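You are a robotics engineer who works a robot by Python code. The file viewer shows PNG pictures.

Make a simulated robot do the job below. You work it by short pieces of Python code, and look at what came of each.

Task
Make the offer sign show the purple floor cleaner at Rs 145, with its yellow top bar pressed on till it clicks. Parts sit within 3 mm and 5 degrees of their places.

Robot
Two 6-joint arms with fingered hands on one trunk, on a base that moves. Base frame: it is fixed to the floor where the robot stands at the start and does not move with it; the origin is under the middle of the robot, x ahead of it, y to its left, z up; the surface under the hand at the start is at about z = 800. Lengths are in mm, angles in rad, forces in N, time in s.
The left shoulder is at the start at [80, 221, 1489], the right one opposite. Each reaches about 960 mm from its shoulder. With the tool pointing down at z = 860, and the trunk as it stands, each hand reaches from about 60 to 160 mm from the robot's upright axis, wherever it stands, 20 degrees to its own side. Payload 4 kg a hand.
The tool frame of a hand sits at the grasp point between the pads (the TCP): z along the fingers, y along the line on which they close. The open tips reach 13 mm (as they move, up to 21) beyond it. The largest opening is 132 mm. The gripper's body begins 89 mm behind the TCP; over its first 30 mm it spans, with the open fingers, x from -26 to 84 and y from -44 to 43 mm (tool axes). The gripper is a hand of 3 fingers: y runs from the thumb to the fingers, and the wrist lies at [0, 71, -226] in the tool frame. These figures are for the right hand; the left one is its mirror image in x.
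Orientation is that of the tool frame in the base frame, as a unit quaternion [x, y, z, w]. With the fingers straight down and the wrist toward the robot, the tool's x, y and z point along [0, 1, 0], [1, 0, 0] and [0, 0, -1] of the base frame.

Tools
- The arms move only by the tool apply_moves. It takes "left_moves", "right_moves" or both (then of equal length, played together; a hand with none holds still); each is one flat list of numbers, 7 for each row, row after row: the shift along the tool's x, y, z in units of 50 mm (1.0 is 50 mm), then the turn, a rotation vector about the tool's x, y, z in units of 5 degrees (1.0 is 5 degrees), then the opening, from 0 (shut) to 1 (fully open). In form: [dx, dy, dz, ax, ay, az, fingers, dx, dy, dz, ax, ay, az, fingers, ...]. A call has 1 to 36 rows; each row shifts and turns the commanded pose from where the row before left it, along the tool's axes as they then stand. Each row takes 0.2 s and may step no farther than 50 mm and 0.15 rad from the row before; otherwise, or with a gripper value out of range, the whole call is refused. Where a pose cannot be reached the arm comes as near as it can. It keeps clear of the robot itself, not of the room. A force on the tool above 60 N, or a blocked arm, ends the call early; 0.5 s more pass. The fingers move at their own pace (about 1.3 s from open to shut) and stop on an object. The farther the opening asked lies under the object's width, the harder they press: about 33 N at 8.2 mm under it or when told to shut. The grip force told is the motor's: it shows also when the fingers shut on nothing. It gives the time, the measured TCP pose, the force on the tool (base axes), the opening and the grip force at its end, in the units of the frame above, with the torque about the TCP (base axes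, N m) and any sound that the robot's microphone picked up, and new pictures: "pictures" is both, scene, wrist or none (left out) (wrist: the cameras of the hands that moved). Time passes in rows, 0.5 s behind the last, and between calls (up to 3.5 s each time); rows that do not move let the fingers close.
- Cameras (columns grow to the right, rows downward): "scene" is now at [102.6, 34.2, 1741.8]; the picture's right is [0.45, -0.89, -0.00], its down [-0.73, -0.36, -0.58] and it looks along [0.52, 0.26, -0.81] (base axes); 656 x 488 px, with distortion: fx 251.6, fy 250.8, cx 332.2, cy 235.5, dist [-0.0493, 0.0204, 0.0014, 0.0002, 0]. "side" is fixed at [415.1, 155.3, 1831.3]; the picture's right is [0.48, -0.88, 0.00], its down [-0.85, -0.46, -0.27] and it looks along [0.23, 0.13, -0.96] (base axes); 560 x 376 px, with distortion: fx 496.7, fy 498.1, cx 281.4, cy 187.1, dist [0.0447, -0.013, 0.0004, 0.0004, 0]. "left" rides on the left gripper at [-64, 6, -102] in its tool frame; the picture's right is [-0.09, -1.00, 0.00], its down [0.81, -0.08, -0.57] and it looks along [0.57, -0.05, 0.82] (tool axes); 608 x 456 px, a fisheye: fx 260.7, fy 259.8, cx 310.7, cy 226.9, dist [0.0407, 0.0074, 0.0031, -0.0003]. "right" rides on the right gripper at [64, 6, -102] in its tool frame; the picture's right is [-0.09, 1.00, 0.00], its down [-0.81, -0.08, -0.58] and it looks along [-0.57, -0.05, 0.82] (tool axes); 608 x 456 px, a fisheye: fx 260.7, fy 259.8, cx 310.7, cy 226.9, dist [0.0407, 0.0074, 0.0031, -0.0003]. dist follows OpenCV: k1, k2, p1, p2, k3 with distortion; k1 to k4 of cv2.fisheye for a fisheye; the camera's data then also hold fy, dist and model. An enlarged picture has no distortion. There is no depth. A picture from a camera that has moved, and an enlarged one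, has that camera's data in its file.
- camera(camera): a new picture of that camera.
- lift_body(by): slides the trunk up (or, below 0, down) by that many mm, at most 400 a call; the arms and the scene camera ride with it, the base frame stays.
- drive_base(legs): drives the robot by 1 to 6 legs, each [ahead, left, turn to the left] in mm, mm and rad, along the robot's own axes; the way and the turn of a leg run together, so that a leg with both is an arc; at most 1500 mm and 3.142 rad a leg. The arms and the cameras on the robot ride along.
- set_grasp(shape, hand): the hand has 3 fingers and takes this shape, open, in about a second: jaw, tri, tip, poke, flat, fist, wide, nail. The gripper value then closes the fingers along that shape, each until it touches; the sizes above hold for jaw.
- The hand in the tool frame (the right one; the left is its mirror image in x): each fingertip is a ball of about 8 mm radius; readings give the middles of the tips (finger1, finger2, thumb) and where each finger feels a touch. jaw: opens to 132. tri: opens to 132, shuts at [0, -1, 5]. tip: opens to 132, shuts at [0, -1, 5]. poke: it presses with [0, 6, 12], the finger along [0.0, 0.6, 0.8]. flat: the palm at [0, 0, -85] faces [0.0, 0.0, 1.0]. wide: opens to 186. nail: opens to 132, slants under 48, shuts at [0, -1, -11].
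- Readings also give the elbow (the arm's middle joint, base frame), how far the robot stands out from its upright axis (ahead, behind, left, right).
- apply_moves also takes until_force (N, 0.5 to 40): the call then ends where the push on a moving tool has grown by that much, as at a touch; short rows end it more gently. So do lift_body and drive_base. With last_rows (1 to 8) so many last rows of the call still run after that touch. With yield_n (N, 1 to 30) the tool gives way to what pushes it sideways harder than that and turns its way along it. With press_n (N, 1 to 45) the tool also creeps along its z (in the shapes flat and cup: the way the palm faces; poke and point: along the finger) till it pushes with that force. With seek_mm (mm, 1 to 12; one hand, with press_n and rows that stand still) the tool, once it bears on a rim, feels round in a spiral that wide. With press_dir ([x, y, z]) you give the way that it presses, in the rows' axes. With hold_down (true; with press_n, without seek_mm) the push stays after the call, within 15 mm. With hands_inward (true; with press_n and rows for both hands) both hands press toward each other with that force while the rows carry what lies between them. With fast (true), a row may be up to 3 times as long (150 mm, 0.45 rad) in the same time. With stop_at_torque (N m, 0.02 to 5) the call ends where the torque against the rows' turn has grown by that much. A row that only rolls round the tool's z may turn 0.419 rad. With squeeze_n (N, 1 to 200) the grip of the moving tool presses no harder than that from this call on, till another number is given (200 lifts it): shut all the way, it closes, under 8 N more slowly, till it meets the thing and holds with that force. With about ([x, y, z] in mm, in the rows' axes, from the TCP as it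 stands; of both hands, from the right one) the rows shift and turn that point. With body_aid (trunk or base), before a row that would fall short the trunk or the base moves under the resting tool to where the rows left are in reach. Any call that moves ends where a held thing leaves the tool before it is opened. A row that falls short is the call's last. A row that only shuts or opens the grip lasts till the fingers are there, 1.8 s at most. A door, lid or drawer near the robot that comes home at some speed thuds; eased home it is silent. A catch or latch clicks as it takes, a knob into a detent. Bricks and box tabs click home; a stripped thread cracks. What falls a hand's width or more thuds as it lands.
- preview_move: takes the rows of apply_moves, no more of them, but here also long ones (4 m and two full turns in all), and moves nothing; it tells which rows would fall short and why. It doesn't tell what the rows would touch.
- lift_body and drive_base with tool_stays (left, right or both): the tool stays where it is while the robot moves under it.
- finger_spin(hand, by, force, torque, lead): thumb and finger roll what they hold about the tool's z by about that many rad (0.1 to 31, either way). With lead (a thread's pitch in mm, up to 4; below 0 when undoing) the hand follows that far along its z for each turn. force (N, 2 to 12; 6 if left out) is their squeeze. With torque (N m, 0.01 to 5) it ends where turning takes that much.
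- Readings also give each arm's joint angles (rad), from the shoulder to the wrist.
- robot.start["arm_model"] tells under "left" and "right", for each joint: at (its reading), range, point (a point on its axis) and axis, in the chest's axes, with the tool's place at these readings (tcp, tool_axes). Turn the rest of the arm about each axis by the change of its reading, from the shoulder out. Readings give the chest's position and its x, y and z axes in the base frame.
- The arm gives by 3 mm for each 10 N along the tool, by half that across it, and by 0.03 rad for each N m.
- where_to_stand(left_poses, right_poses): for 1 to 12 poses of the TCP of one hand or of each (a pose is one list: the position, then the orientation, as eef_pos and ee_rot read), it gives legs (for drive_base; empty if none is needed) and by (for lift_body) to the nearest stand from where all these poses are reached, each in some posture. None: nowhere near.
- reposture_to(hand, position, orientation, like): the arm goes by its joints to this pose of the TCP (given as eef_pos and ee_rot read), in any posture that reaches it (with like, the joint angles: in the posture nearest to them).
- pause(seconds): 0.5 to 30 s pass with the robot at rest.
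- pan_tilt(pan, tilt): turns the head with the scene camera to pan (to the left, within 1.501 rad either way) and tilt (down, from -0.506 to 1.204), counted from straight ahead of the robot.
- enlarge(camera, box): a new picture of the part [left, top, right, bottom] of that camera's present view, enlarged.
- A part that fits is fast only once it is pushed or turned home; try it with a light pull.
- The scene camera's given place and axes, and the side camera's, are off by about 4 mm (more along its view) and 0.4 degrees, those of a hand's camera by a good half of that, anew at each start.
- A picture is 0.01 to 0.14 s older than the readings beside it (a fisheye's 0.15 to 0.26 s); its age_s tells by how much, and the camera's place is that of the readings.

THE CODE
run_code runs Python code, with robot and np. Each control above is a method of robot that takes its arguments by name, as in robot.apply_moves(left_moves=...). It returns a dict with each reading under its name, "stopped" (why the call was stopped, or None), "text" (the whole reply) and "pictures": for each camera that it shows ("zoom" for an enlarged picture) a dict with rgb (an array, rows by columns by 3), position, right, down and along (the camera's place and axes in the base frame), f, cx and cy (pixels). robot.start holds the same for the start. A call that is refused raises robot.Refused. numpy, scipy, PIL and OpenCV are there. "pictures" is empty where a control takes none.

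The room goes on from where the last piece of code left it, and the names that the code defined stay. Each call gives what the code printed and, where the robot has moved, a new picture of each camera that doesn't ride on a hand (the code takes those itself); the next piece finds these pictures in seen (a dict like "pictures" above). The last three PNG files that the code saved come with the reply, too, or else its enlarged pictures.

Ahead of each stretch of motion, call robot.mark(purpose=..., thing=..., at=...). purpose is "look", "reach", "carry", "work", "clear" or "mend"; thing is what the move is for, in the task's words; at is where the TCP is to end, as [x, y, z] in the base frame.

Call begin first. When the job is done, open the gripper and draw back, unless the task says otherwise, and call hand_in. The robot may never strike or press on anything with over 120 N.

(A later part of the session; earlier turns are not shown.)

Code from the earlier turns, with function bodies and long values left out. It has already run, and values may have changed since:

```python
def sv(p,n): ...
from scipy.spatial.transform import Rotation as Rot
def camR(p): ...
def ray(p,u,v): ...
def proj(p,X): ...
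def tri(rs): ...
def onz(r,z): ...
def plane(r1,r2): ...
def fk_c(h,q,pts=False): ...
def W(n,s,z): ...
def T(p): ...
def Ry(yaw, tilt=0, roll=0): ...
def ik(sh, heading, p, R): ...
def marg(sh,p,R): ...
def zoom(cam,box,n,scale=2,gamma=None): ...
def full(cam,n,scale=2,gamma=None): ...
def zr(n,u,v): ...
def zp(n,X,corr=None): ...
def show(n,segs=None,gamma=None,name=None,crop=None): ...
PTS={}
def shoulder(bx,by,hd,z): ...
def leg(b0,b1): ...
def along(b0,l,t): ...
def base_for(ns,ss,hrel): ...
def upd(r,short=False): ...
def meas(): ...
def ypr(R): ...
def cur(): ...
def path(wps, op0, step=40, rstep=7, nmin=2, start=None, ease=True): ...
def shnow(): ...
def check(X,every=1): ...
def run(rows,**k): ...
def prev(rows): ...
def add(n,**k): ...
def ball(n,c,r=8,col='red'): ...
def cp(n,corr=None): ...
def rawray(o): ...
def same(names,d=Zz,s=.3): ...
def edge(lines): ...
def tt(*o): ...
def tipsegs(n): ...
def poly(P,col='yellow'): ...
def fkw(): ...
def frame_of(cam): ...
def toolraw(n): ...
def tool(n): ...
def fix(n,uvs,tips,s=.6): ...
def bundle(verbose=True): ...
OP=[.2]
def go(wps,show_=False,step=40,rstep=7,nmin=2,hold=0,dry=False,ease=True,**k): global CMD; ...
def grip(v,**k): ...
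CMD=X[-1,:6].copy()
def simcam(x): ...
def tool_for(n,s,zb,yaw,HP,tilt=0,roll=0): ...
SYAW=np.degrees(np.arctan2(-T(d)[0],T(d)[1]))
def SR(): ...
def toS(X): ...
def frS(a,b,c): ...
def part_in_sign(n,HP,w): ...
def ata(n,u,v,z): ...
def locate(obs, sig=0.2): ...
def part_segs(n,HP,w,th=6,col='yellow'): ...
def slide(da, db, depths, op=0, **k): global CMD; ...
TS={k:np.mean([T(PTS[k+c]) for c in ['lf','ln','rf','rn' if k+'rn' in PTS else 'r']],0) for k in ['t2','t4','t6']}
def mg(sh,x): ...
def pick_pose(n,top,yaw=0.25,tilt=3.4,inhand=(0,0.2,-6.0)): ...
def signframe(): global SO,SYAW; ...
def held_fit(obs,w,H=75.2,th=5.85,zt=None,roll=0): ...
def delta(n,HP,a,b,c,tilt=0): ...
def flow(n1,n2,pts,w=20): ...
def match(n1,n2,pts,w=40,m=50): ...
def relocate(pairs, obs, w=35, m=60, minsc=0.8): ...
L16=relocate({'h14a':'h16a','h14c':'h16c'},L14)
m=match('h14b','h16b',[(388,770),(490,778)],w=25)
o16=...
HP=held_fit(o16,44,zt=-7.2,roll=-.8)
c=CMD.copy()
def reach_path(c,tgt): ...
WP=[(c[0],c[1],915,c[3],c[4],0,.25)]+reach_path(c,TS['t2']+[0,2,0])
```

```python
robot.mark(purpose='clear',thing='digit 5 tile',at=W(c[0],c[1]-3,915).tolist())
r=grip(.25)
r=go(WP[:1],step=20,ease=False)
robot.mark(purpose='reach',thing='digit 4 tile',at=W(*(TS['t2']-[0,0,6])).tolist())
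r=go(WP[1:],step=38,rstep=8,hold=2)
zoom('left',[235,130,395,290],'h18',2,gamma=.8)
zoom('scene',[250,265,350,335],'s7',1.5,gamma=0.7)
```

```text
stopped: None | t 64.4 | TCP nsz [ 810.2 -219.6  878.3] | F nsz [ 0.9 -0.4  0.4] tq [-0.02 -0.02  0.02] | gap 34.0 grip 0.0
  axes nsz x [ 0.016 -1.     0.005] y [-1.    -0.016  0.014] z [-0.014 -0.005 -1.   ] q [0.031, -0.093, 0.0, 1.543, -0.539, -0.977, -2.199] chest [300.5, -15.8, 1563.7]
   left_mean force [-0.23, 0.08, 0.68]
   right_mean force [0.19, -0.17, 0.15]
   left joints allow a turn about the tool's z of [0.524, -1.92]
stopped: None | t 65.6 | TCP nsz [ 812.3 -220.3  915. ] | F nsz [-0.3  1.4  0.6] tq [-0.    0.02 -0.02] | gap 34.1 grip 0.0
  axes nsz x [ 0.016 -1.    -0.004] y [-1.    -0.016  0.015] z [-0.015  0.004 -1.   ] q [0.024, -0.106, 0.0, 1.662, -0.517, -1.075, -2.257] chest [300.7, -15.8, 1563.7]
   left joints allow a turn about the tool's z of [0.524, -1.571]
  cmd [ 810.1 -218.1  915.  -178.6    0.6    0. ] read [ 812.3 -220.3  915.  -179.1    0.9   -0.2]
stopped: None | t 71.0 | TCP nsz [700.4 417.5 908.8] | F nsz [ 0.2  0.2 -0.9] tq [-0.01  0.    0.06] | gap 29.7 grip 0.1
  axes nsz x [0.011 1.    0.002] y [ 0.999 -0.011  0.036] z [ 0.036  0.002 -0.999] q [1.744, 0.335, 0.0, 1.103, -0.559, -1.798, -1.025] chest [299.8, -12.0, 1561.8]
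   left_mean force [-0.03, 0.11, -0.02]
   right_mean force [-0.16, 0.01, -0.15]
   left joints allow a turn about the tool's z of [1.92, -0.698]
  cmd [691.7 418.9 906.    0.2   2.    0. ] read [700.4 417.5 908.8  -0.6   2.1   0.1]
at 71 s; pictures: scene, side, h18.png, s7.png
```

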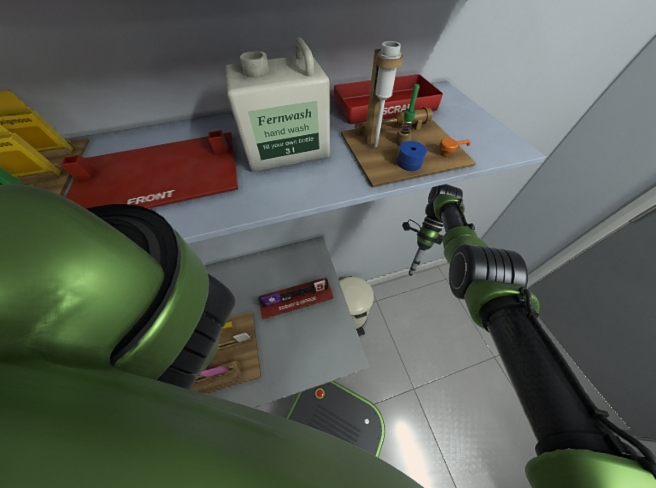

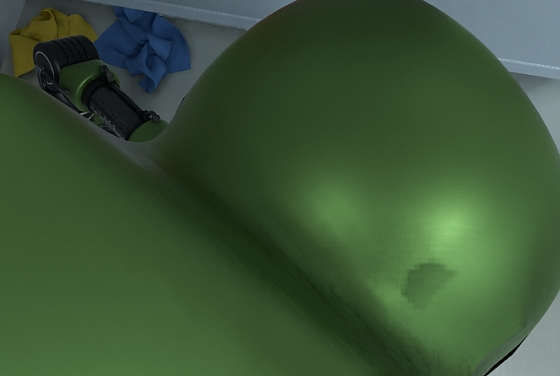

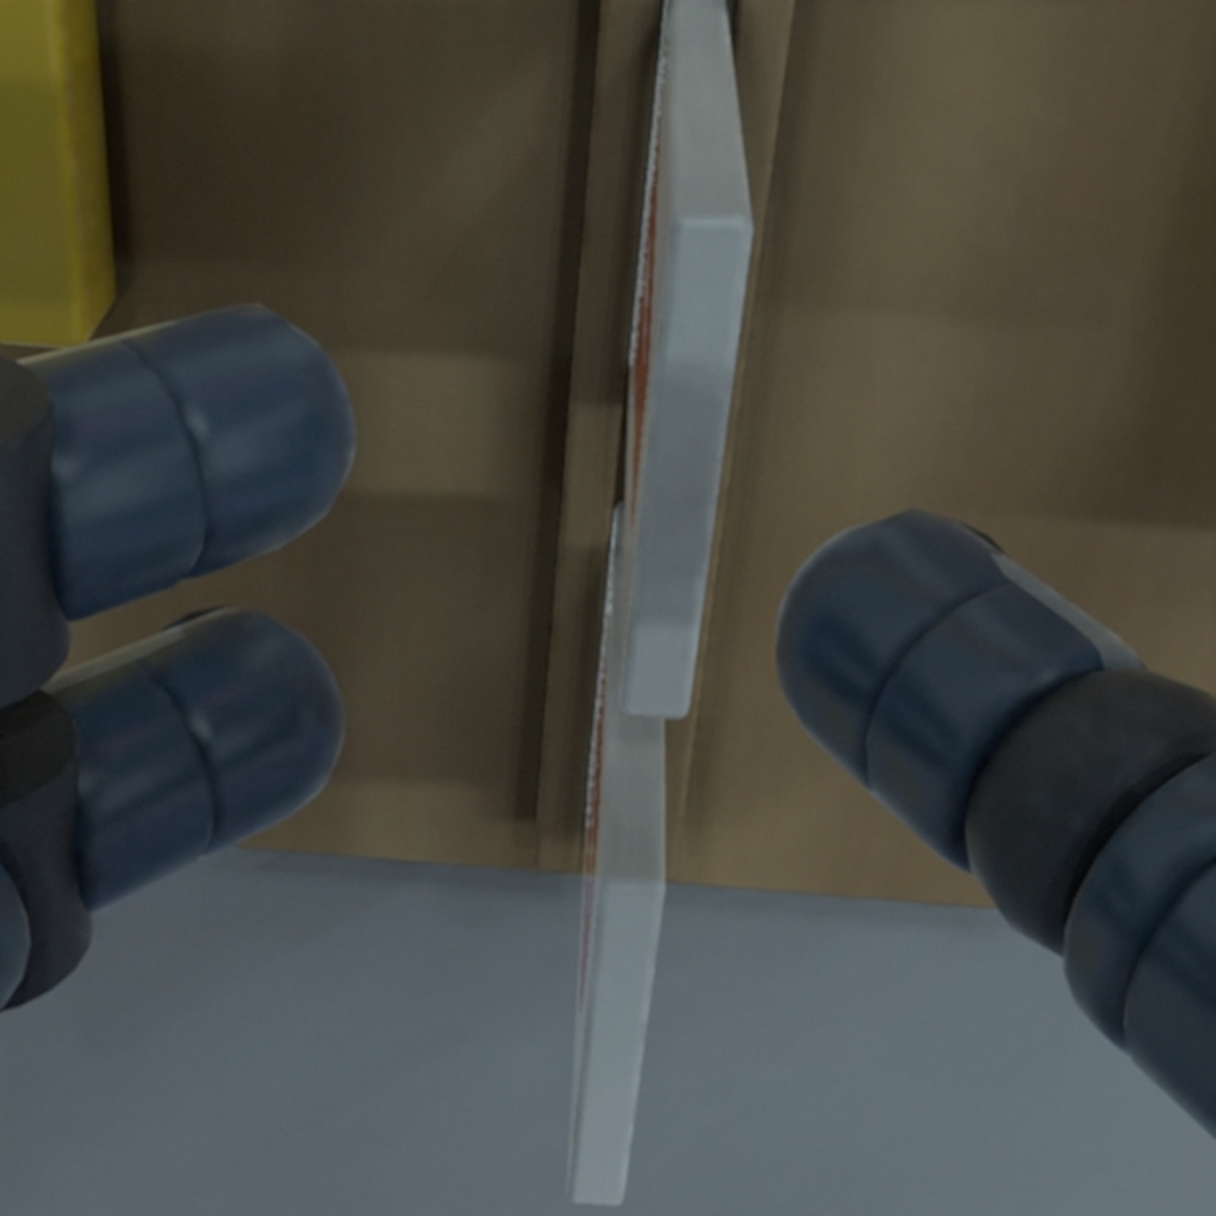

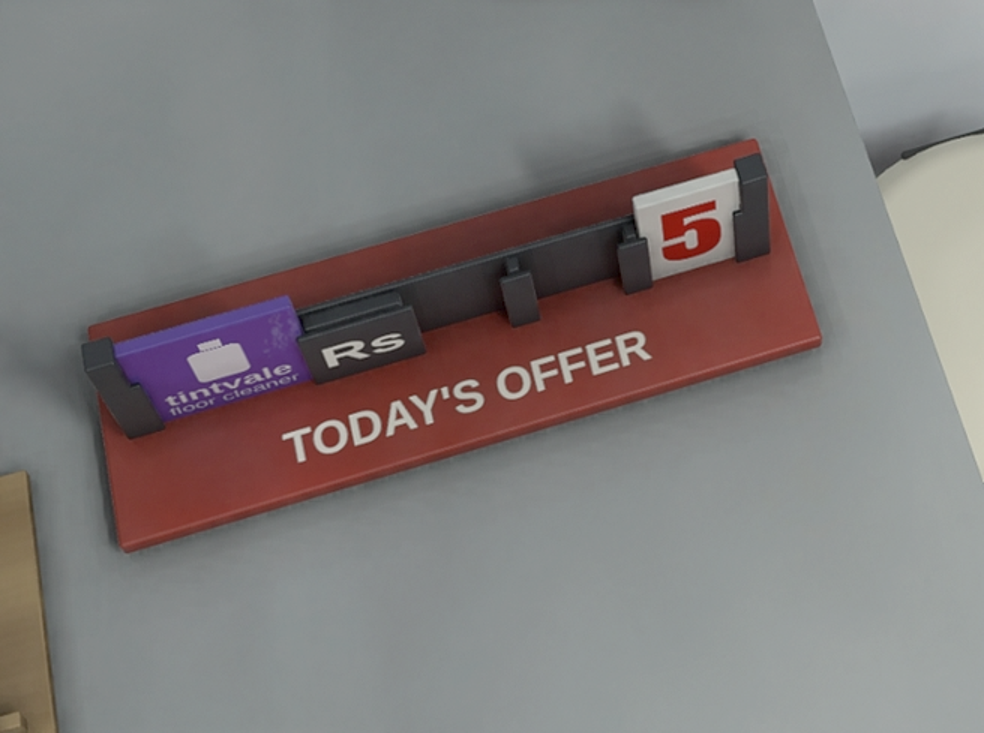

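```python
locate([('h18',679,215,'t2rf'),('h18',753,220,'t2r'),('h18',622,714,'t2lf'),('h18',686,719,'t2ln'),('h18',623,1205,'t1l')])
def sync(n):
    global CMD
    p,R=tool(n); now=np.r_[T(p),ypr(R)]; now[3]+=360*round((CMD[3]-now[3])/360); CMD=now
sync('h18')
TS={k:np.mean([T(PTS[k+c]) for c in ['lf','ln','rf','rn' if k+'rn' in PTS else 'r']],0) for k in ['t2','t4','t6']}
g=pick_pose('h18',TS['t2'],tilt=2.0,inhand=(0,0.2,-5.6)); print(g-CMD)
g1=g.copy(); g1[2]+=17
r=go([tuple(g1)+(.2,),tuple(g)+(.17,)],step=9,hold=1)
zoom('left',[235,130,395,290],'h19',1.5,gamma=.8)
```

```text
locate shift [-1.53  0.14 -0.68] [0.03 0.05 0.05] res [0.37, 0.26, 0.6, 0.31, 0.17]
tool [700.18 416.58 909.39] [-0.51  2.08  0.1 ] cmd [691.74 418.9  906.     0.25   2.     0.  ]
[ -8.33    0.3   -31.982   0.764  -0.083  -0.104]
stopped: None | t 72.4 | TCP nsz [689.5 417.5 877.5] | F nsz [-0.6  1.2  0.5] tq [ 0.03 -0.02 -0.01] | gap 21.9 grip 0.0
  axes nsz x [-0.009  1.     0.002] y [0.999 0.009 0.03 ] z [ 0.03   0.003 -1.   ] q [1.763, 0.353, 0.0, 0.983, -0.55, -1.709, -0.967] chest [299.7, -11.8, 1561.8]
   left joints allow a turn about the tool's z of [1.745, -0.873]
  cmd [691.8 416.9 877.4   0.2   2.    0. ] read [689.5 417.5 877.5   0.5   1.7   0.1]
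at 72 s; pictures: scene, side, h19.png
```

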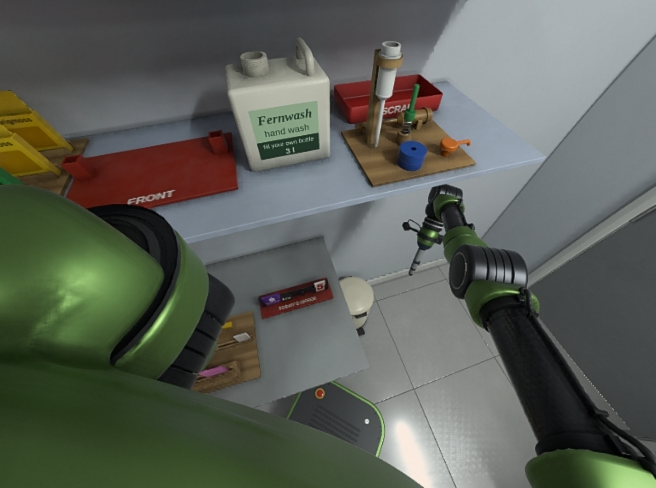

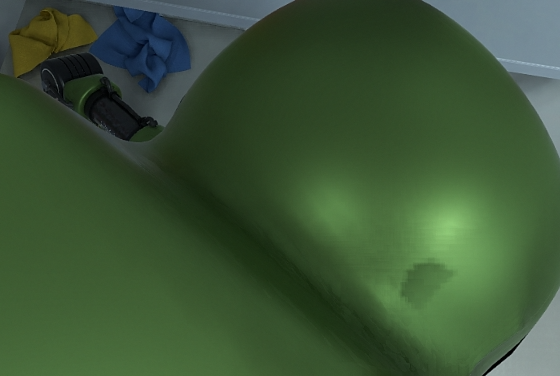

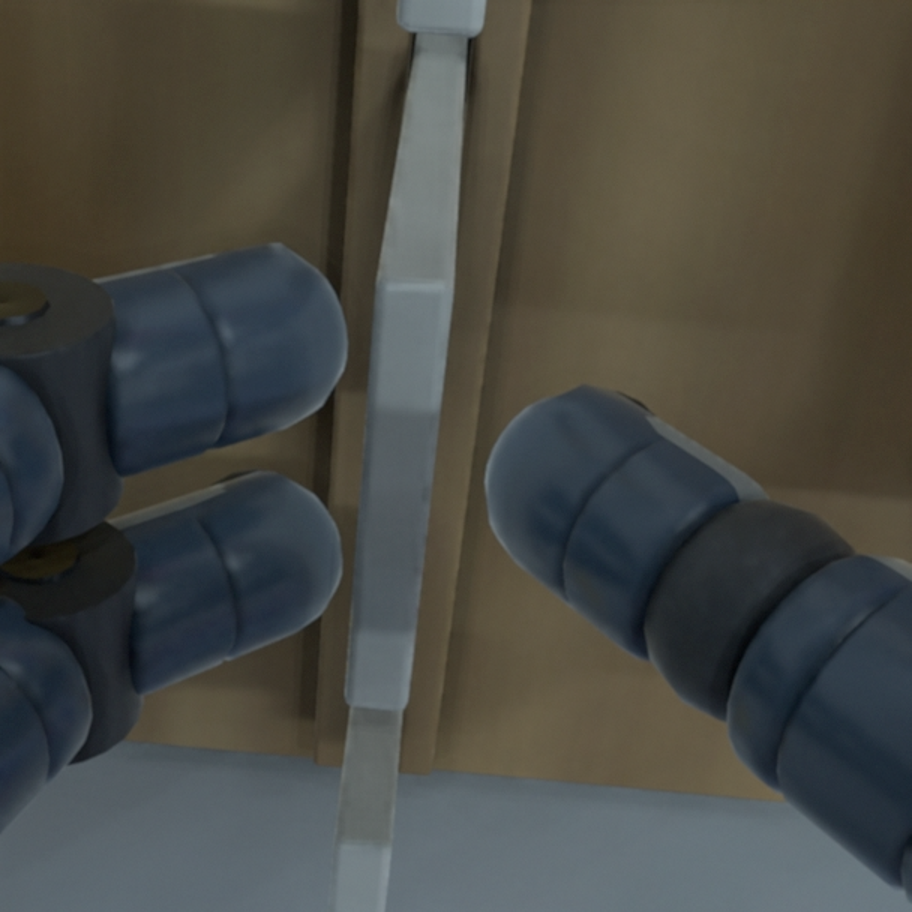

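```python
o19=[('h19',378,278,(-1,1,0)),('h19',454,283,(-1,-1,0)),('h19',345,705,(1,1,0)),('h19',408,710,(1,-1,0))]
held_fit(o19,44)
CMD=np.array([689.7,417.3,877.6,0.45,1.75,0.1])
rows,X=path([(691.7,417.0,877.6,0.3,1.9,0,.14)],.17,nmin=1,start=CMD)
r=run(np.r_[rows,[[0,0,0,0,0,0,0]]],squeeze_n=15); CMD=X[-1,:6].copy(); OP[0]=0
HP0=(np.array([-.4,.2,-6.5]),Rot.from_rotvec(np.radians([2,-.3,0])).as_matrix(),75.2)
c=CMD.copy(); tg=tool_for(*T(frS(-.2,-53.5,9)),-180+SYAW,HP0)
WP=[(c[0],c[1],902,c[3],2,0,0),(c[0]+10,c[1]-3,950,-4,5,0,0),(735,290,975,-40,4,0,0),(790,10,975,-122,2,0,0),tuple(tg)+(0,)]
rows=go(WP,dry=True,step=38,rstep=7.5,show_=3)
```

```text
top centre [-0.38  2.37 -5.5 ] rot [-0.28  0.    0.41] H,th [75.2   5.89] bottom centre [-0.38  2.73 69.7 ] cost 0.2
stopped: None | t 74.2 | TCP nsz [692.8 417.9 876.9] | F nsz [-0.1 -0.3 -0.4] tq [ 0.04 -0.02  0.  ] | gap 4.2 grip 15.1
  axes nsz x [-0.007  1.     0.002] y [1.    0.007 0.03 ] z [ 0.03   0.003 -1.   ] q [1.759, 0.358, 0.0, 0.972, -0.548, -1.707, -0.962] chest [299.9, -11.5, 1561.8]
   left_touch [[-10.1, 4.1, 4.5], [11.4, 4.1, 4.7], [0.1, -1.8, 3.4]]
   left joints allow a turn about the tool's z of [1.745, -0.873]
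[692. 417. 878.   0.   2.   0.] [ 1.76  0.36  0.97 -0.55 -1.71 -0.97] 51
[704. 412. 953.  -6.   5.   0.] [ 1.75  0.28  1.33 -0.56 -1.87 -1.19] 109
[725. 336. 973. -28.   4.   0.] [ 1.59  0.09  1.62 -0.62 -1.84 -1.45] 171
[744. 252. 975. -51.   4.   0.] [ 1.38 -0.08  1.82 -0.64 -1.74 -1.63] 219
[760. 175. 975. -73.   3.   0.] [ 1.14 -0.2   1.93 -0.65 -1.65 -1.75] 250
[775.  99. 975. -95.   2.   0.] [ 0.88 -0.27  1.99 -0.64 -1.56 -1.84] 267
[ 788.   24.  975. -118.    2.    0.] [ 0.63 -0.3   2.02 -0.62 -1.47 -1.95] 274
[ 798.  -48.  974. -140.    2.    0.] [ 0.42 -0.29  2.   -0.57 -1.37 -2.09] 270
[ 806. -117.  969. -162.    2.    0.] [ 0.26 -0.25  1.96 -0.48 -1.25 -2.29] 257
[ 811. -169.  965. -179.    2.    0.] [ 0.17 -0.2   1.9  -0.38 -1.16 -2.48] 242
27 rows
every row is in reach
left fingertips at the last pose, as now bent (base frame): [[813.0, 87.0, 959.0], [820.0, 64.0, 960.0], [833.0, 80.0, 961.0]]
at 74 s; pictures: scene, side
```

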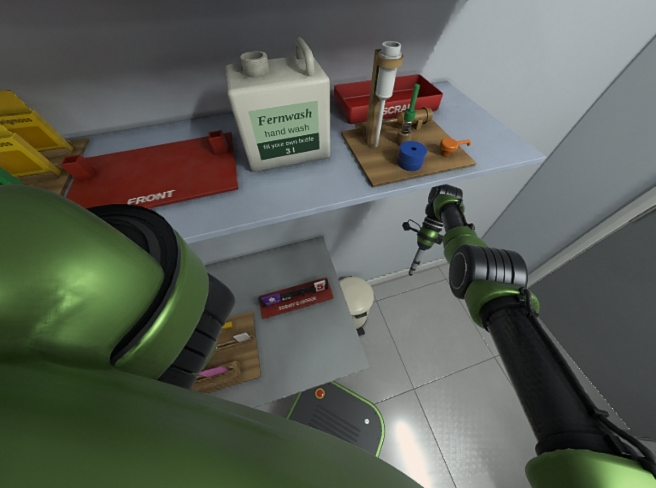

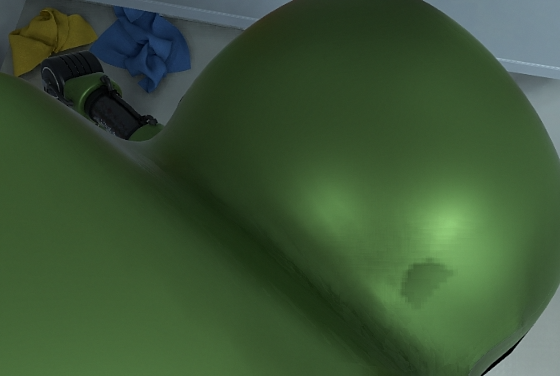

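```python
robot.mark(purpose='carry',thing='digit 4 tile',at=frS(0,-55.6,-6).tolist())
r=go(WP,step=38,rstep=7.5,hold=3)
def look(tag):
    zoom('left',[262,180,352,270],tag+'b',1.5,gamma=.7)
    zoom('left',[230,0,430,200],tag+'c',1.5,gamma=.7)
    zoom('left',[268,100,358,190],tag+'a',2,gamma=.7)
look('h20')
```

```text
stopped: None | t 80.3 | TCP nsz [ 811.3 -168.9  964.2] | F nsz [-0.3 -0.1 -0.1] tq [0.01 0.01 0.03] | gap 4.4 grip 14.9
  axes nsz x [ 0.012 -1.     0.006] y [-0.999 -0.012  0.032] z [-0.032 -0.007 -0.999] q [0.164, -0.197, 0.0, 1.897, -0.391, -1.147, -2.475] chest [299.0, -14.3, 1562.4]
   left_mean force [0.18, -0.45, -0.28]
   left_touch [[-12.2, 3.5, 3.2], [11.5, 3.8, 3.3], [0.0, -2.1, 2.9]]
   right_mean force [-0.18, -0.16, 0.22]
   left joints allow a turn about the tool's z of [0.349, -1.396]
  cmd [ 810.5 -168.8  965.  -179.2    2.     0.3] read [ 811.3 -168.9  964.2 -179.3    1.9    0.4]
at 80 s; pictures: scene, side, h20b.png, h20c.png, h20a.png
```

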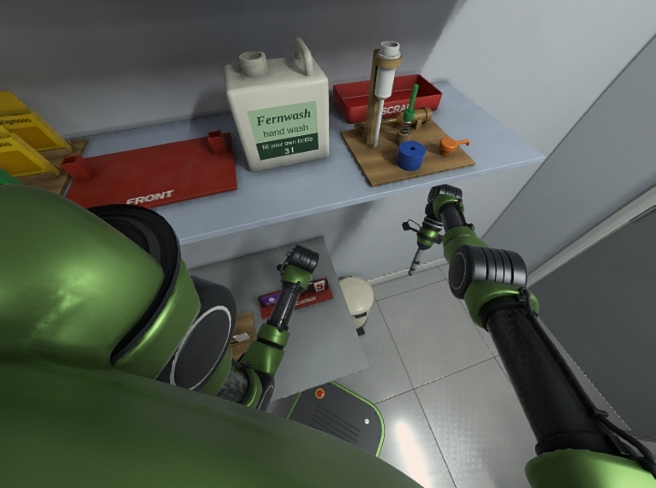

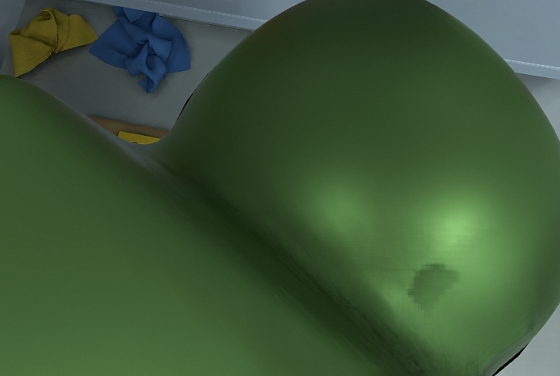

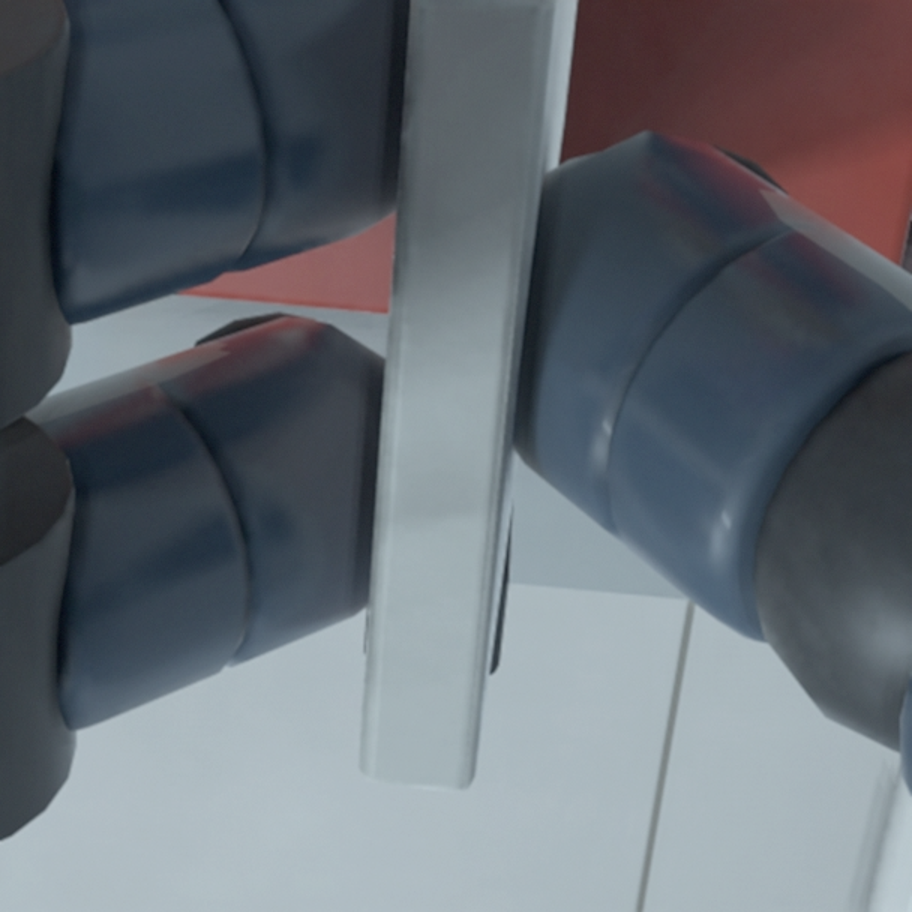

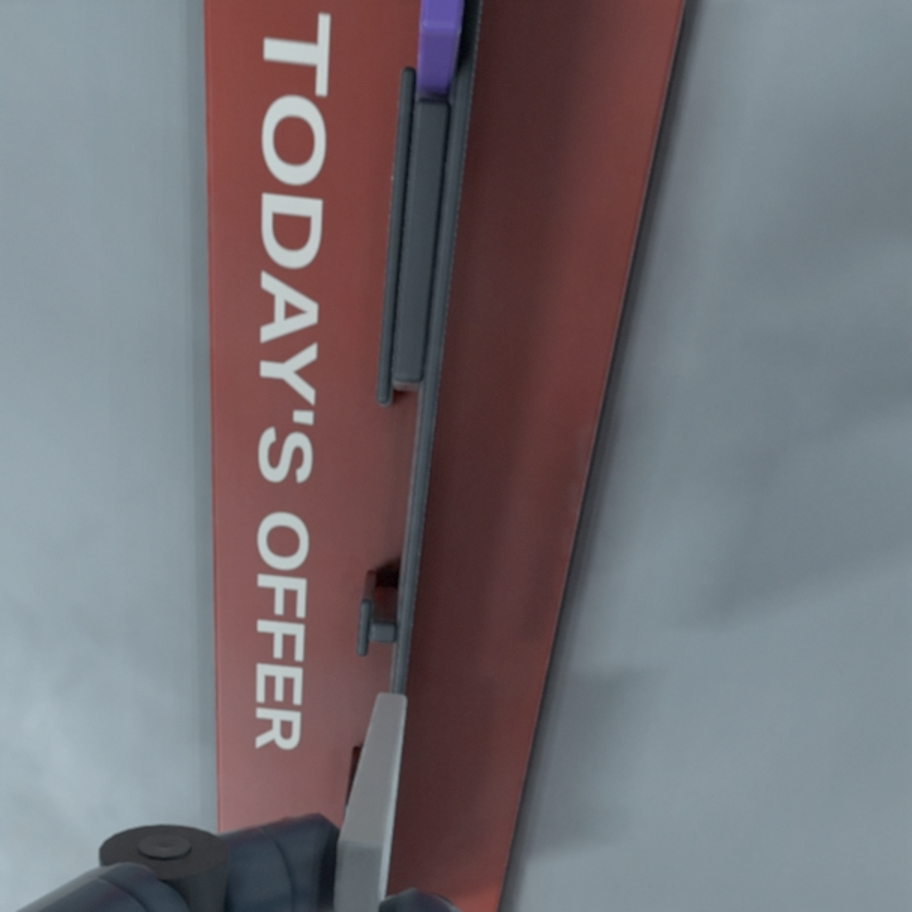

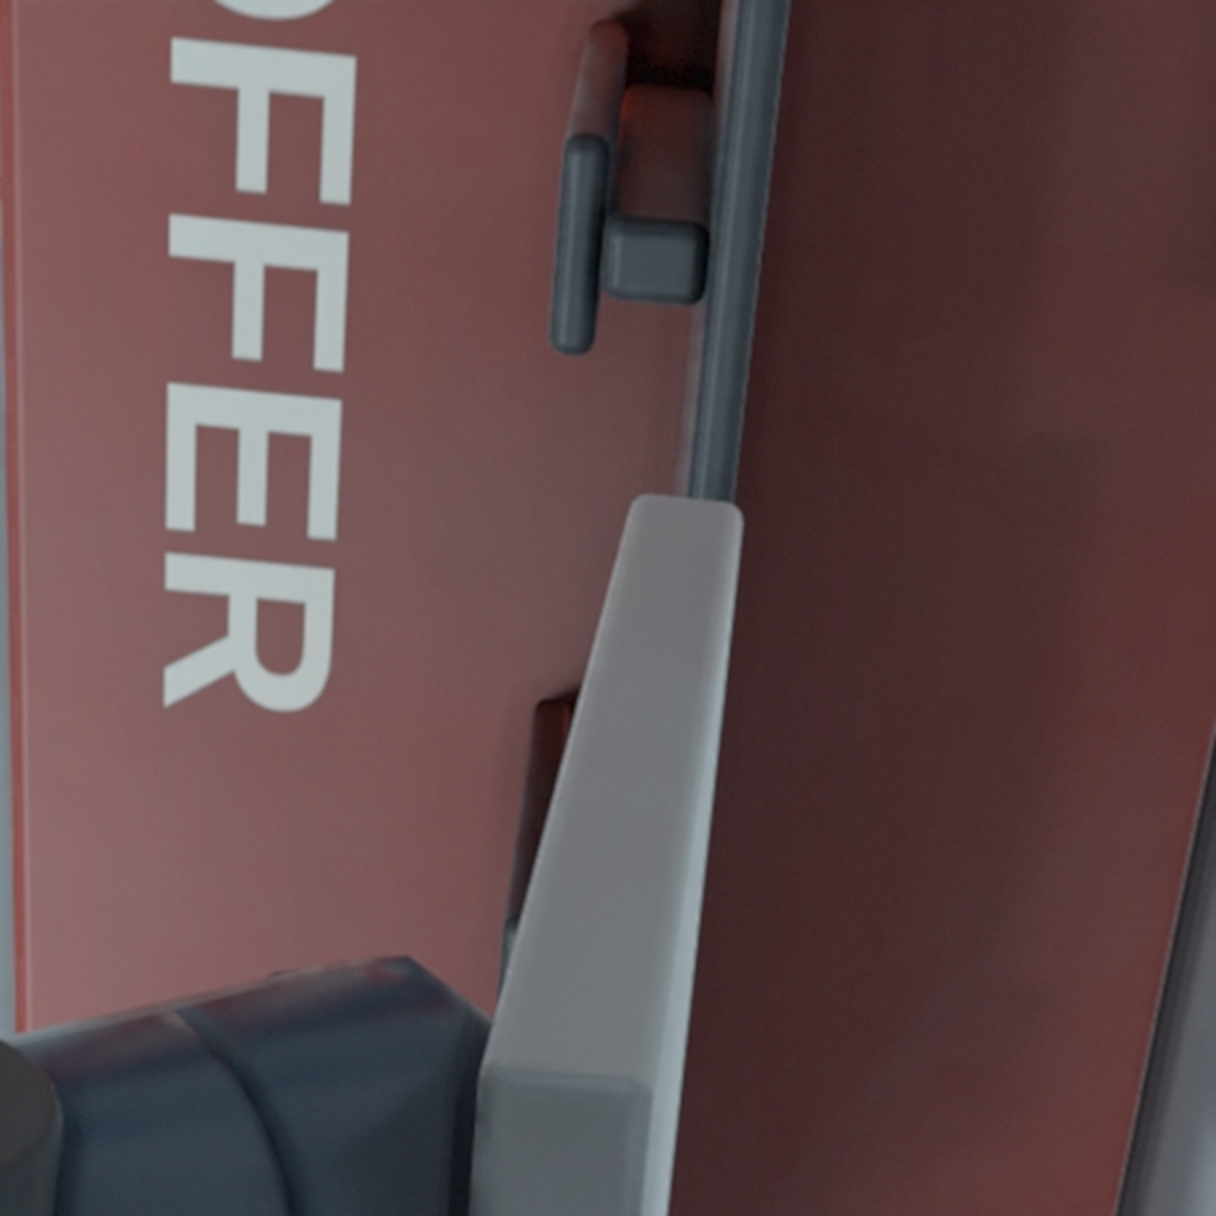

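```python
locate([('h20a',172,37,'F1bl'),('h20a',357,58,'F1tl'),('h20a',349,234,'F2tl'),('h20a',168,382,'Ebl'),('h20a',163,710,'Rtail'),('h20a',610,213,'rib1_fl'),('h20a',710,223,'rib1_bl'),('h20a',702,306,'rib1_br'),('h20a',603,297,'rib1_fr'),('h20c',331,14,'Ttl')])
def tile_obs(tag,b1,b2,t1,t2,f1,f2):
    return [(tag+'a',*b1,(-1,1,1)),(tag+'a',*b2,(-1,-1,1)),(tag+'a',*t1,(-1,1,0)),(tag+'a',*t2,(-1,-1,0)),(tag+'b',*f1,(1,1,0)),(tag+'b',*f2,(1,-1,0))]
HP=held_fit(tile_obs('h20',(633,492),(745,503),(481,1064),(653,1081),(360,777),(474,790)),44,zt=-6.8)
part_in_sign('h20a',HP,44); sync('h20a')
t1_=delta('h20a',HP,-0.3,-55.3,-2); t2_=delta('h20a',HP,-0.3,-55.6,-20); print(t1_-CMD,t2_-CMD)
r=go([tuple(t1_)+(0,),tuple(t2_)+(0,)],step=5,rstep=1.5,hold=4,until_force=3)
look('h21')
```

```text
locate shift [ 0.98  0.1  -1.41] [0.02 0.04 0.25] res [0.15, 0.25, 0.35, 0.59, 0.2, 0.4, 0.17, 0.16, 0.28, 0.39]
tool [ 810.48 -170.79  964.39] [-179.21    1.72    0.3 ] cmd [ 810.5  -168.79  965.02 -179.21    2.      0.3 ]
top centre [ 0.41  1.34 -6.57] rot [ 4.7   0.16 -0.25] H,th [75.18  5.87] bottom centre [ 0.61 -4.83 68.36] cost 0.3
bot near [  2.41 -34.9    8.43]
bot far [  2.6  -78.9    8.79]
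bot mid [  2.5  -56.9    8.61]
top mid [ -1.42 -56.3   83.69]
[  0.758   1.063 -10.554  -0.236   2.988  -0.456] [  0.762   0.763 -28.554  -0.236   2.988  -0.456]
stopped: None | t 82.7 | TCP nsz [ 812.9 -168.7  935.2] | F nsz [-0.4  0.1 -0.2] tq [-0.02  0.02  0.  ] | gap 3.9 grip 14.7
  axes nsz x [ 0.01  -1.    -0.006] y [-0.996 -0.011  0.083] z [-0.084  0.005 -0.996] q [0.185, -0.162, 0.0, 1.789, -0.367, -1.121, -2.485] chest [299.1, -14.4, 1562.4]
   left_mean force [0.11, -0.32, -0.43]
   left_touch [[-11.7, 2.6, 3.3], [11.3, 3.5, 3.9], [-0.3, -3.4, 3.6]]
   right_mean force [0.0, -0.2, 0.12]
   left joints allow a turn about the tool's z of [0.349, -1.396]
  cmd [ 811.2 -170.   935.8 -179.4    4.7   -0.2] read [ 812.9 -168.7  935.2 -179.4    4.8   -0.3]
at 83 s; pictures: scene, side, h21b.png, h21c.png, h21a.png
```

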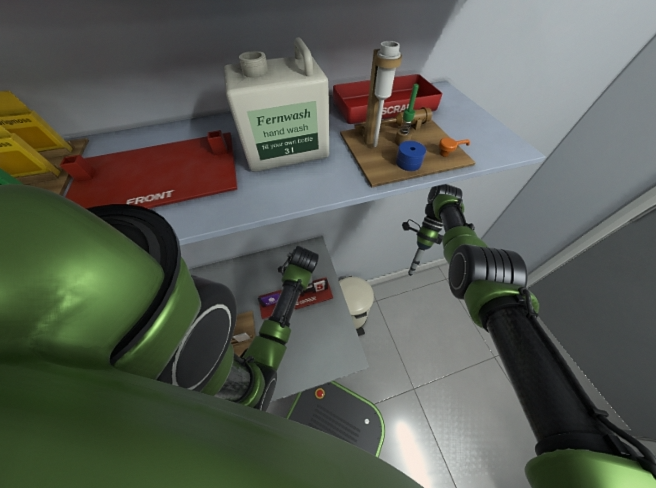

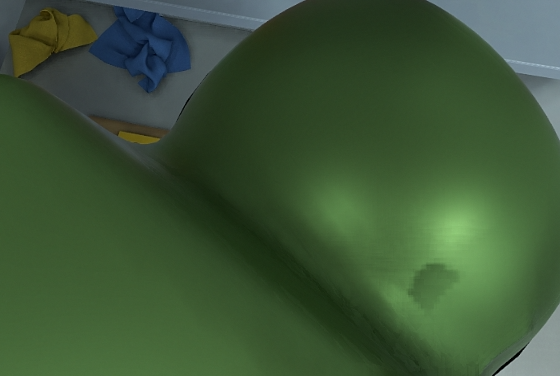

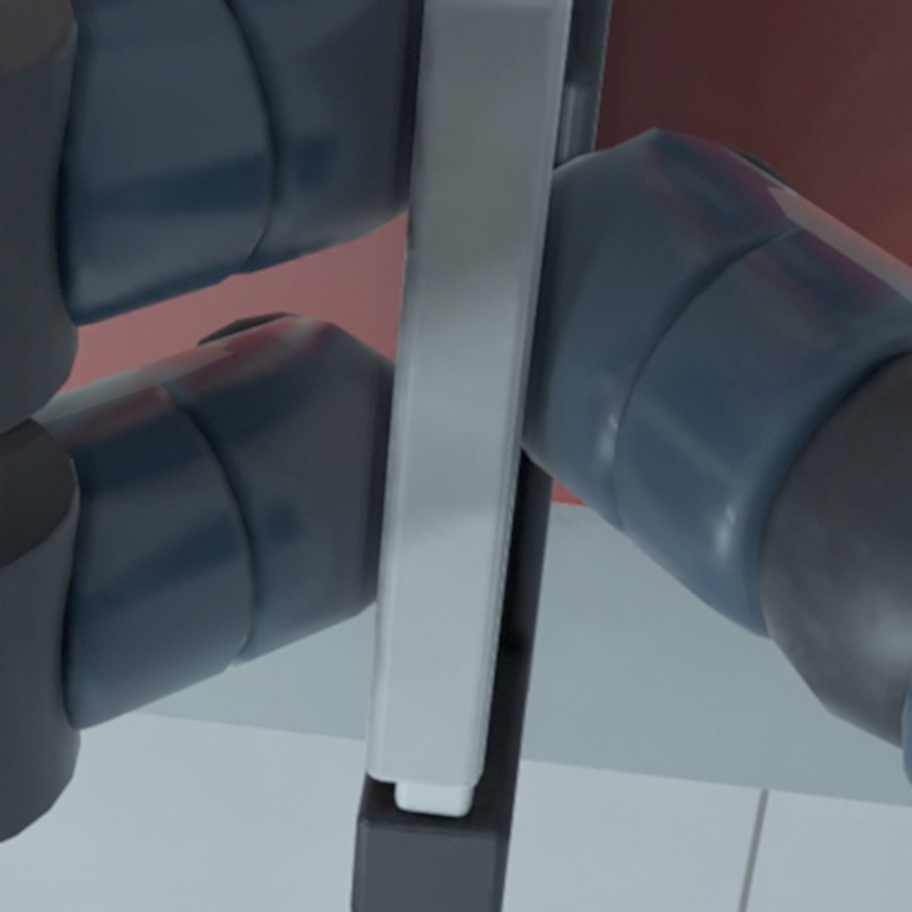

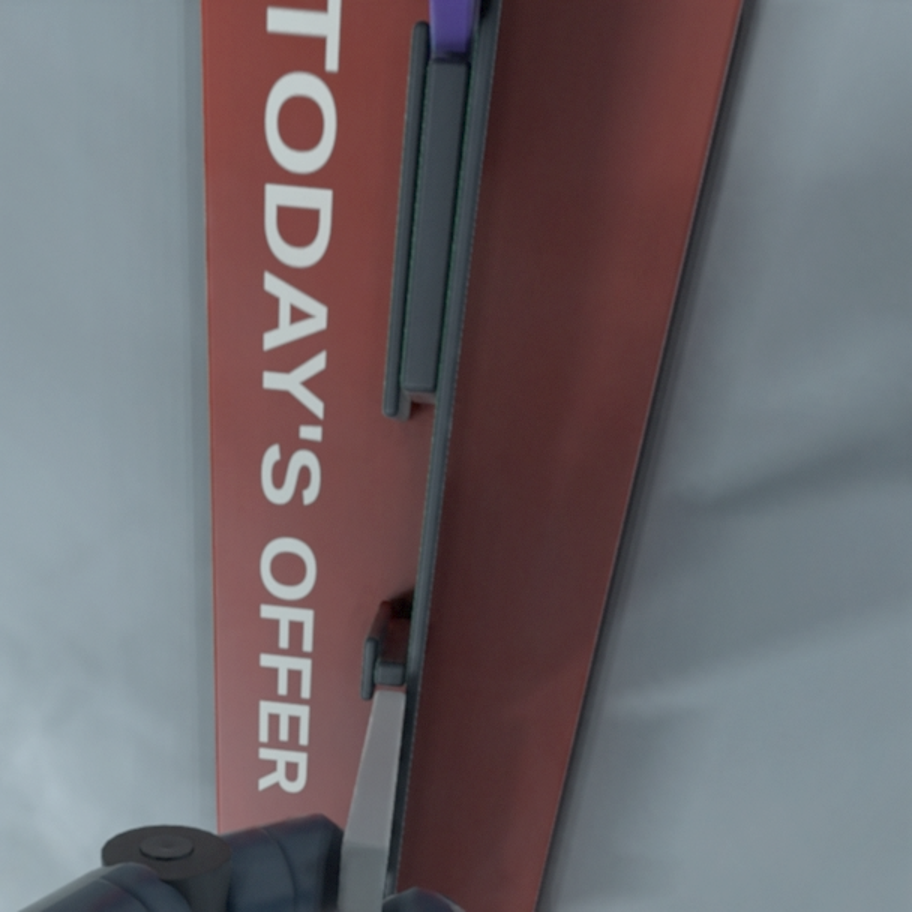

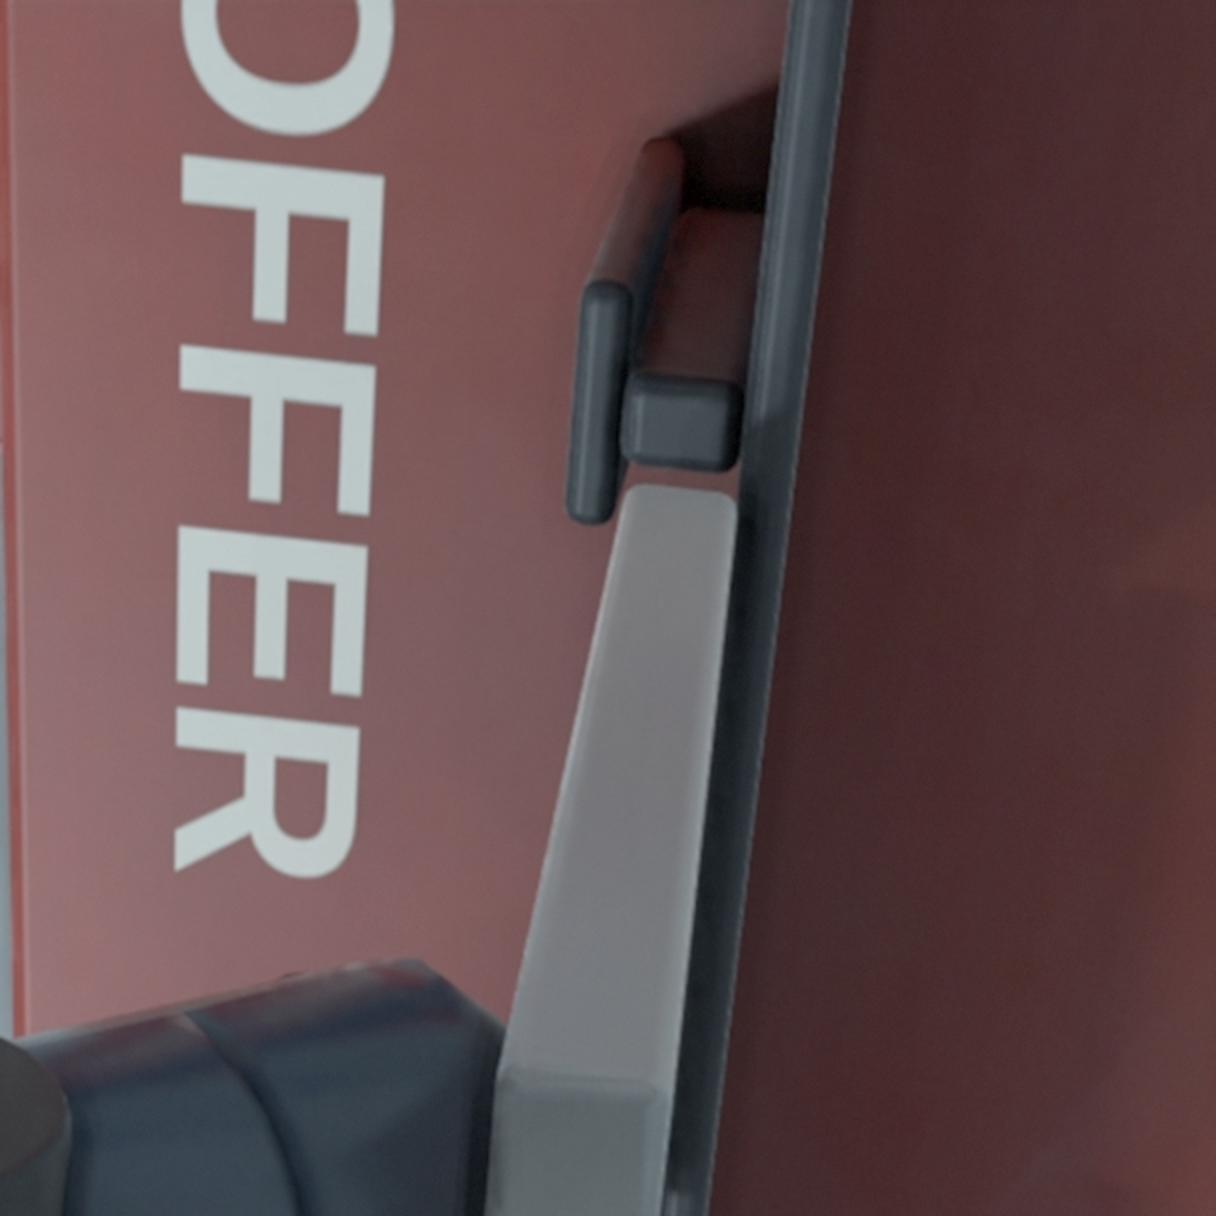

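```python
locate([('h21a',183,154,'F1bl'),('h21a',385,177,'F1tl'),('h21a',376,366,'F2tl'),('h21a',179,525,'Ebl'),('h21a',174,872,'Rtail'),('h21a',630,371,'rib1_fl'),('h21a',744,381,'rib1_bl'),('h21a',735,474,'rib1_br'),('h21a',622,462,'rib1_fr')])
HP=held_fit(tile_obs('h21',(624,483),(738,493),(499,1068),(673,1085),(366,776),(482,788)),44,zt=-6.8)
part_in_sign('h21a',HP,44)
print('backplate top',[ata('h21a',*uv,-24) for uv in [(791,5),(851,5),(742,470),(799,470)]],ata('h21c',465,300,-24),ata('h21c',500,5,-24))
print('lip',[ata('h21a',*uv,-28) for uv in [(581,300),(632,300),(565,505),(616,505)]])
```

```text
locate shift [ 1.36 -0.11 -1.11] [-0.07 -0.22  0.08] res [0.14, 0.2, 0.24, 0.57, 0.05, 0.26, 0.22, 0.33, 0.18]
tool [ 812.22 -169.49  934.83] [-179.41    4.69   -0.37] cmd [ 811.24 -170.02  935.84 -179.45    4.71   -0.15]
top centre [ 0.42  0.83 -6.58] rot [ 3.84 -0.2   0.14] H,th [75.19  5.93] bottom centre [ 0.16 -4.21 68.45] cost 0.5
bot near [  0.23 -32.37 -20.83]
bot far [ -0.06 -76.37 -21.27]
bot mid [  0.08 -54.37 -21.05]
top mid [  1.19 -55.12  54.13]
backplate top [array([  3.27,  -9.81, -24.  ]), array([  6.24,  -9.54, -24.  ]), array([  3.31, -32.21, -24.  ]), array([  6.36, -31.9 , -24.  ])] [  6.14  29.56 -24.  ] [  6.23  61.73 -24.  ]
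lip [array([ -6.34, -25.32, -28.  ]), array([ -3.6 , -25.05, -28.  ]), array([ -6.35, -36.04, -28.  ]), array([ -3.52, -35.75, -28.  ])]
at 83 s; pictures: none, as the robot has not moved
```

```python
def slide(da,db,depths,drift=(0,0),op=0,**k):
    global CMD
    R=Ry(*CMD[3:6]); rows=[]; z0=0
    for i,z in enumerate(depths):
        f=(z-z0)/depths[-1]; d=SR()@np.array([da*(i==0)+drift[0]*f,db*(i==0)+drift[1]*f,-(z-z0)]); z0=z
        rows.append(np.r_[R.T@d/50,0,0,0,op])
    before=cur(); r=run(rows,**k)
    if r['stopped']: CMD=CMD+np.r_[cur()[:3]-before[:3],0,0,0]
    else: CMD=CMD+np.r_[T(SR()@np.array([da+drift[0],db+drift[1],-depths[-1]])),0,0,0]
    print('  went',(cur()[:3]-before[:3]).round(1)); return r
sync('h21a')
r=slide(-0.3,-1.1,[0.5,1.5,3,5,8,12,17,22,27,32,37,42,47,50,52,54,56],drift=(-0.9,0.5),until_force=3)
zoom('left',[262,100,392,230],'h22a',1.5,gamma=.7)
```

```text
stopped: None | t 86.4 | TCP nsz [ 811.6 -170.1  881. ] | F nsz [0.4 0.7 1.2] tq [ 0.04 -0.    0.  ] | gap 3.9 grip 14.9
  axes nsz x [ 0.01  -1.    -0.006] y [-0.996 -0.011  0.083] z [-0.084  0.005 -0.996] q [0.18, -0.143, 0.0, 1.609, -0.403, -0.974, -2.41] chest [299.1, -14.4, 1562.4]
   left_touch [[-11.6, 3.0, 4.7], [12.5, 2.5, 3.7], [-0.4, -3.4, 4.1]]
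   left joints allow a turn about the tool's z of [0.349, -1.92]
  went [ -1.3  -1.4 -54.2]
at 86 s; pictures: scene, side, h22a.png
```

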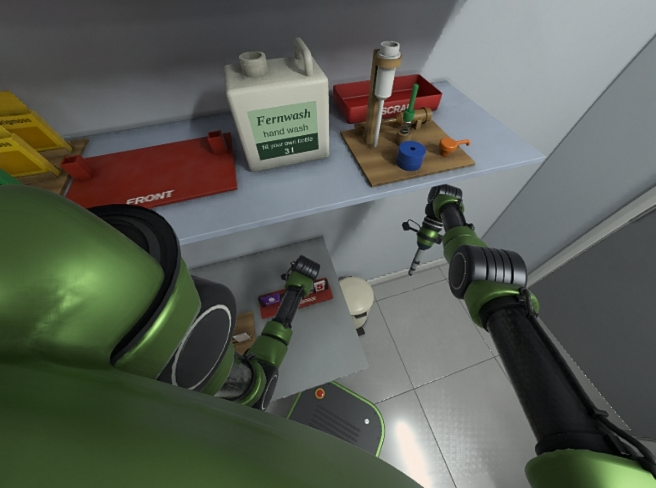

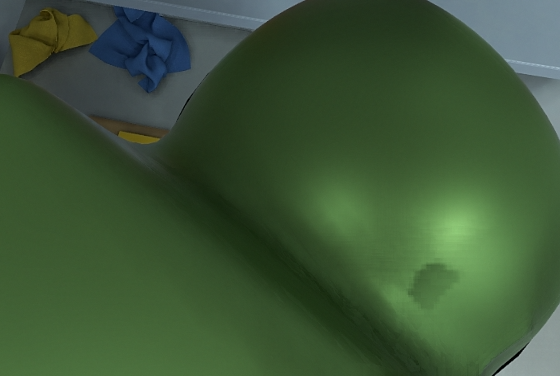

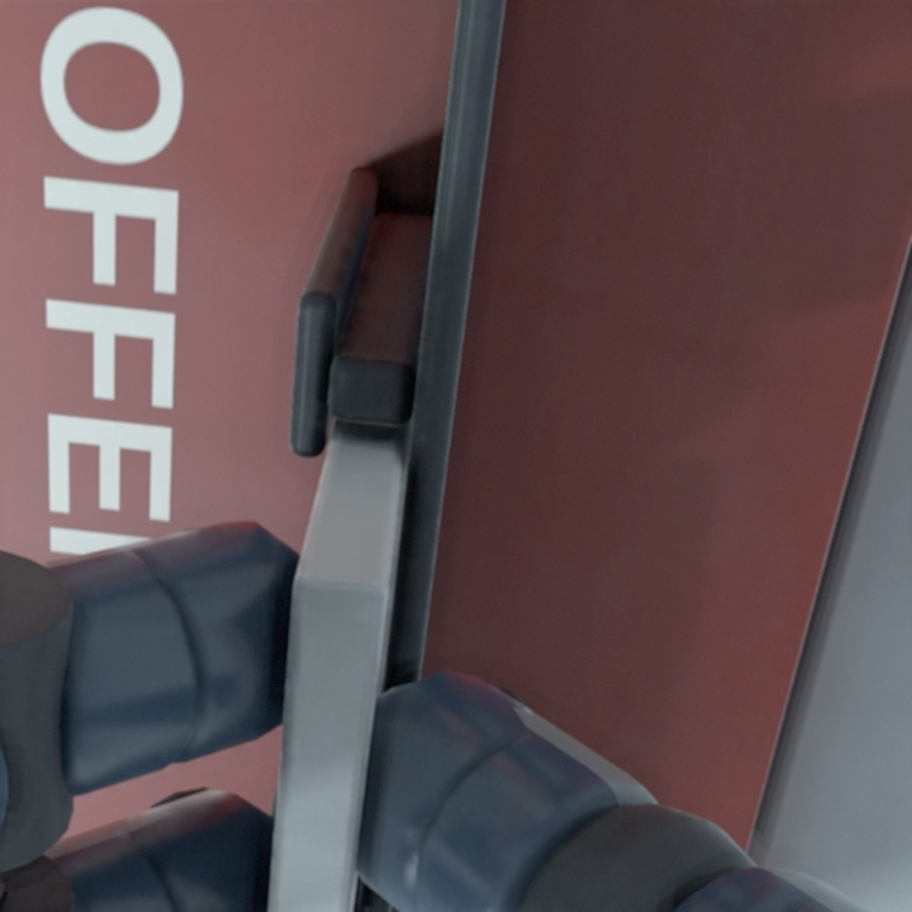

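```python
c=CMD.copy(); print(c); tgt=TS['t4']
OP[0]=.25
WP=[(c[0],c[1],915,c[3],c[4],0,.25),(795,-30,935,-125,3,0,.25),(745,170,932,-52,7,0,.25),(tgt[0]-.3,tgt[1],904,0.25,3.5,0,.22)]
rows=go(WP,dry=True,step=38,rstep=8,show_=3)
OP[0]=0
```

```text
[ 811.032 -170.111  878.832 -179.405    4.691   -0.371]
[ 811. -170.  879. -179.    5.   -0.] [ 0.18 -0.15  1.61 -0.4  -0.97 -2.41] 168
[ 811. -166.  920. -178.    5.    0.] [ 0.19 -0.17  1.75 -0.38 -1.09 -2.44] 204
[ 806. -122.  930. -161.    4.    0.] [ 0.26 -0.22  1.82 -0.49 -1.2  -2.22] 222
[ 799.  -58.  935. -136.    3.    0.] [ 0.39 -0.26  1.87 -0.59 -1.35 -1.95] 233
[ 791.   -4.  935. -115.    3.    0.] [ 0.55 -0.27  1.88 -0.63 -1.46 -1.78] 235
[779.  49. 935. -96.   4.   0.] [ 0.74 -0.27  1.88 -0.62 -1.55 -1.67] 235
[766. 102. 934. -78.   6.   0.] [ 0.94 -0.25  1.86 -0.6  -1.63 -1.57] 231
[750. 153. 933. -59.   7.   0.] [ 1.14 -0.21  1.83 -0.57 -1.7  -1.46] 222
[734. 201. 929. -40.   7.   0.] [ 1.31 -0.15  1.76 -0.56 -1.79 -1.32] 206
[715. 246. 919. -21.   6.   0.] [ 1.46 -0.08  1.66 -0.54 -1.86 -1.15] 180
[695. 287. 906.  -3.   4.   0.] [ 1.58  0.01  1.52 -0.5  -1.93 -0.96] 149
31 rows
every row is in reach
left fingertips at the last pose, as now bent (base frame): [[587.0, 476.0, 899.0], [580.0, 499.0, 898.0], [566.0, 482.0, 899.0]]
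at 86 s; pictures: scene, side
```

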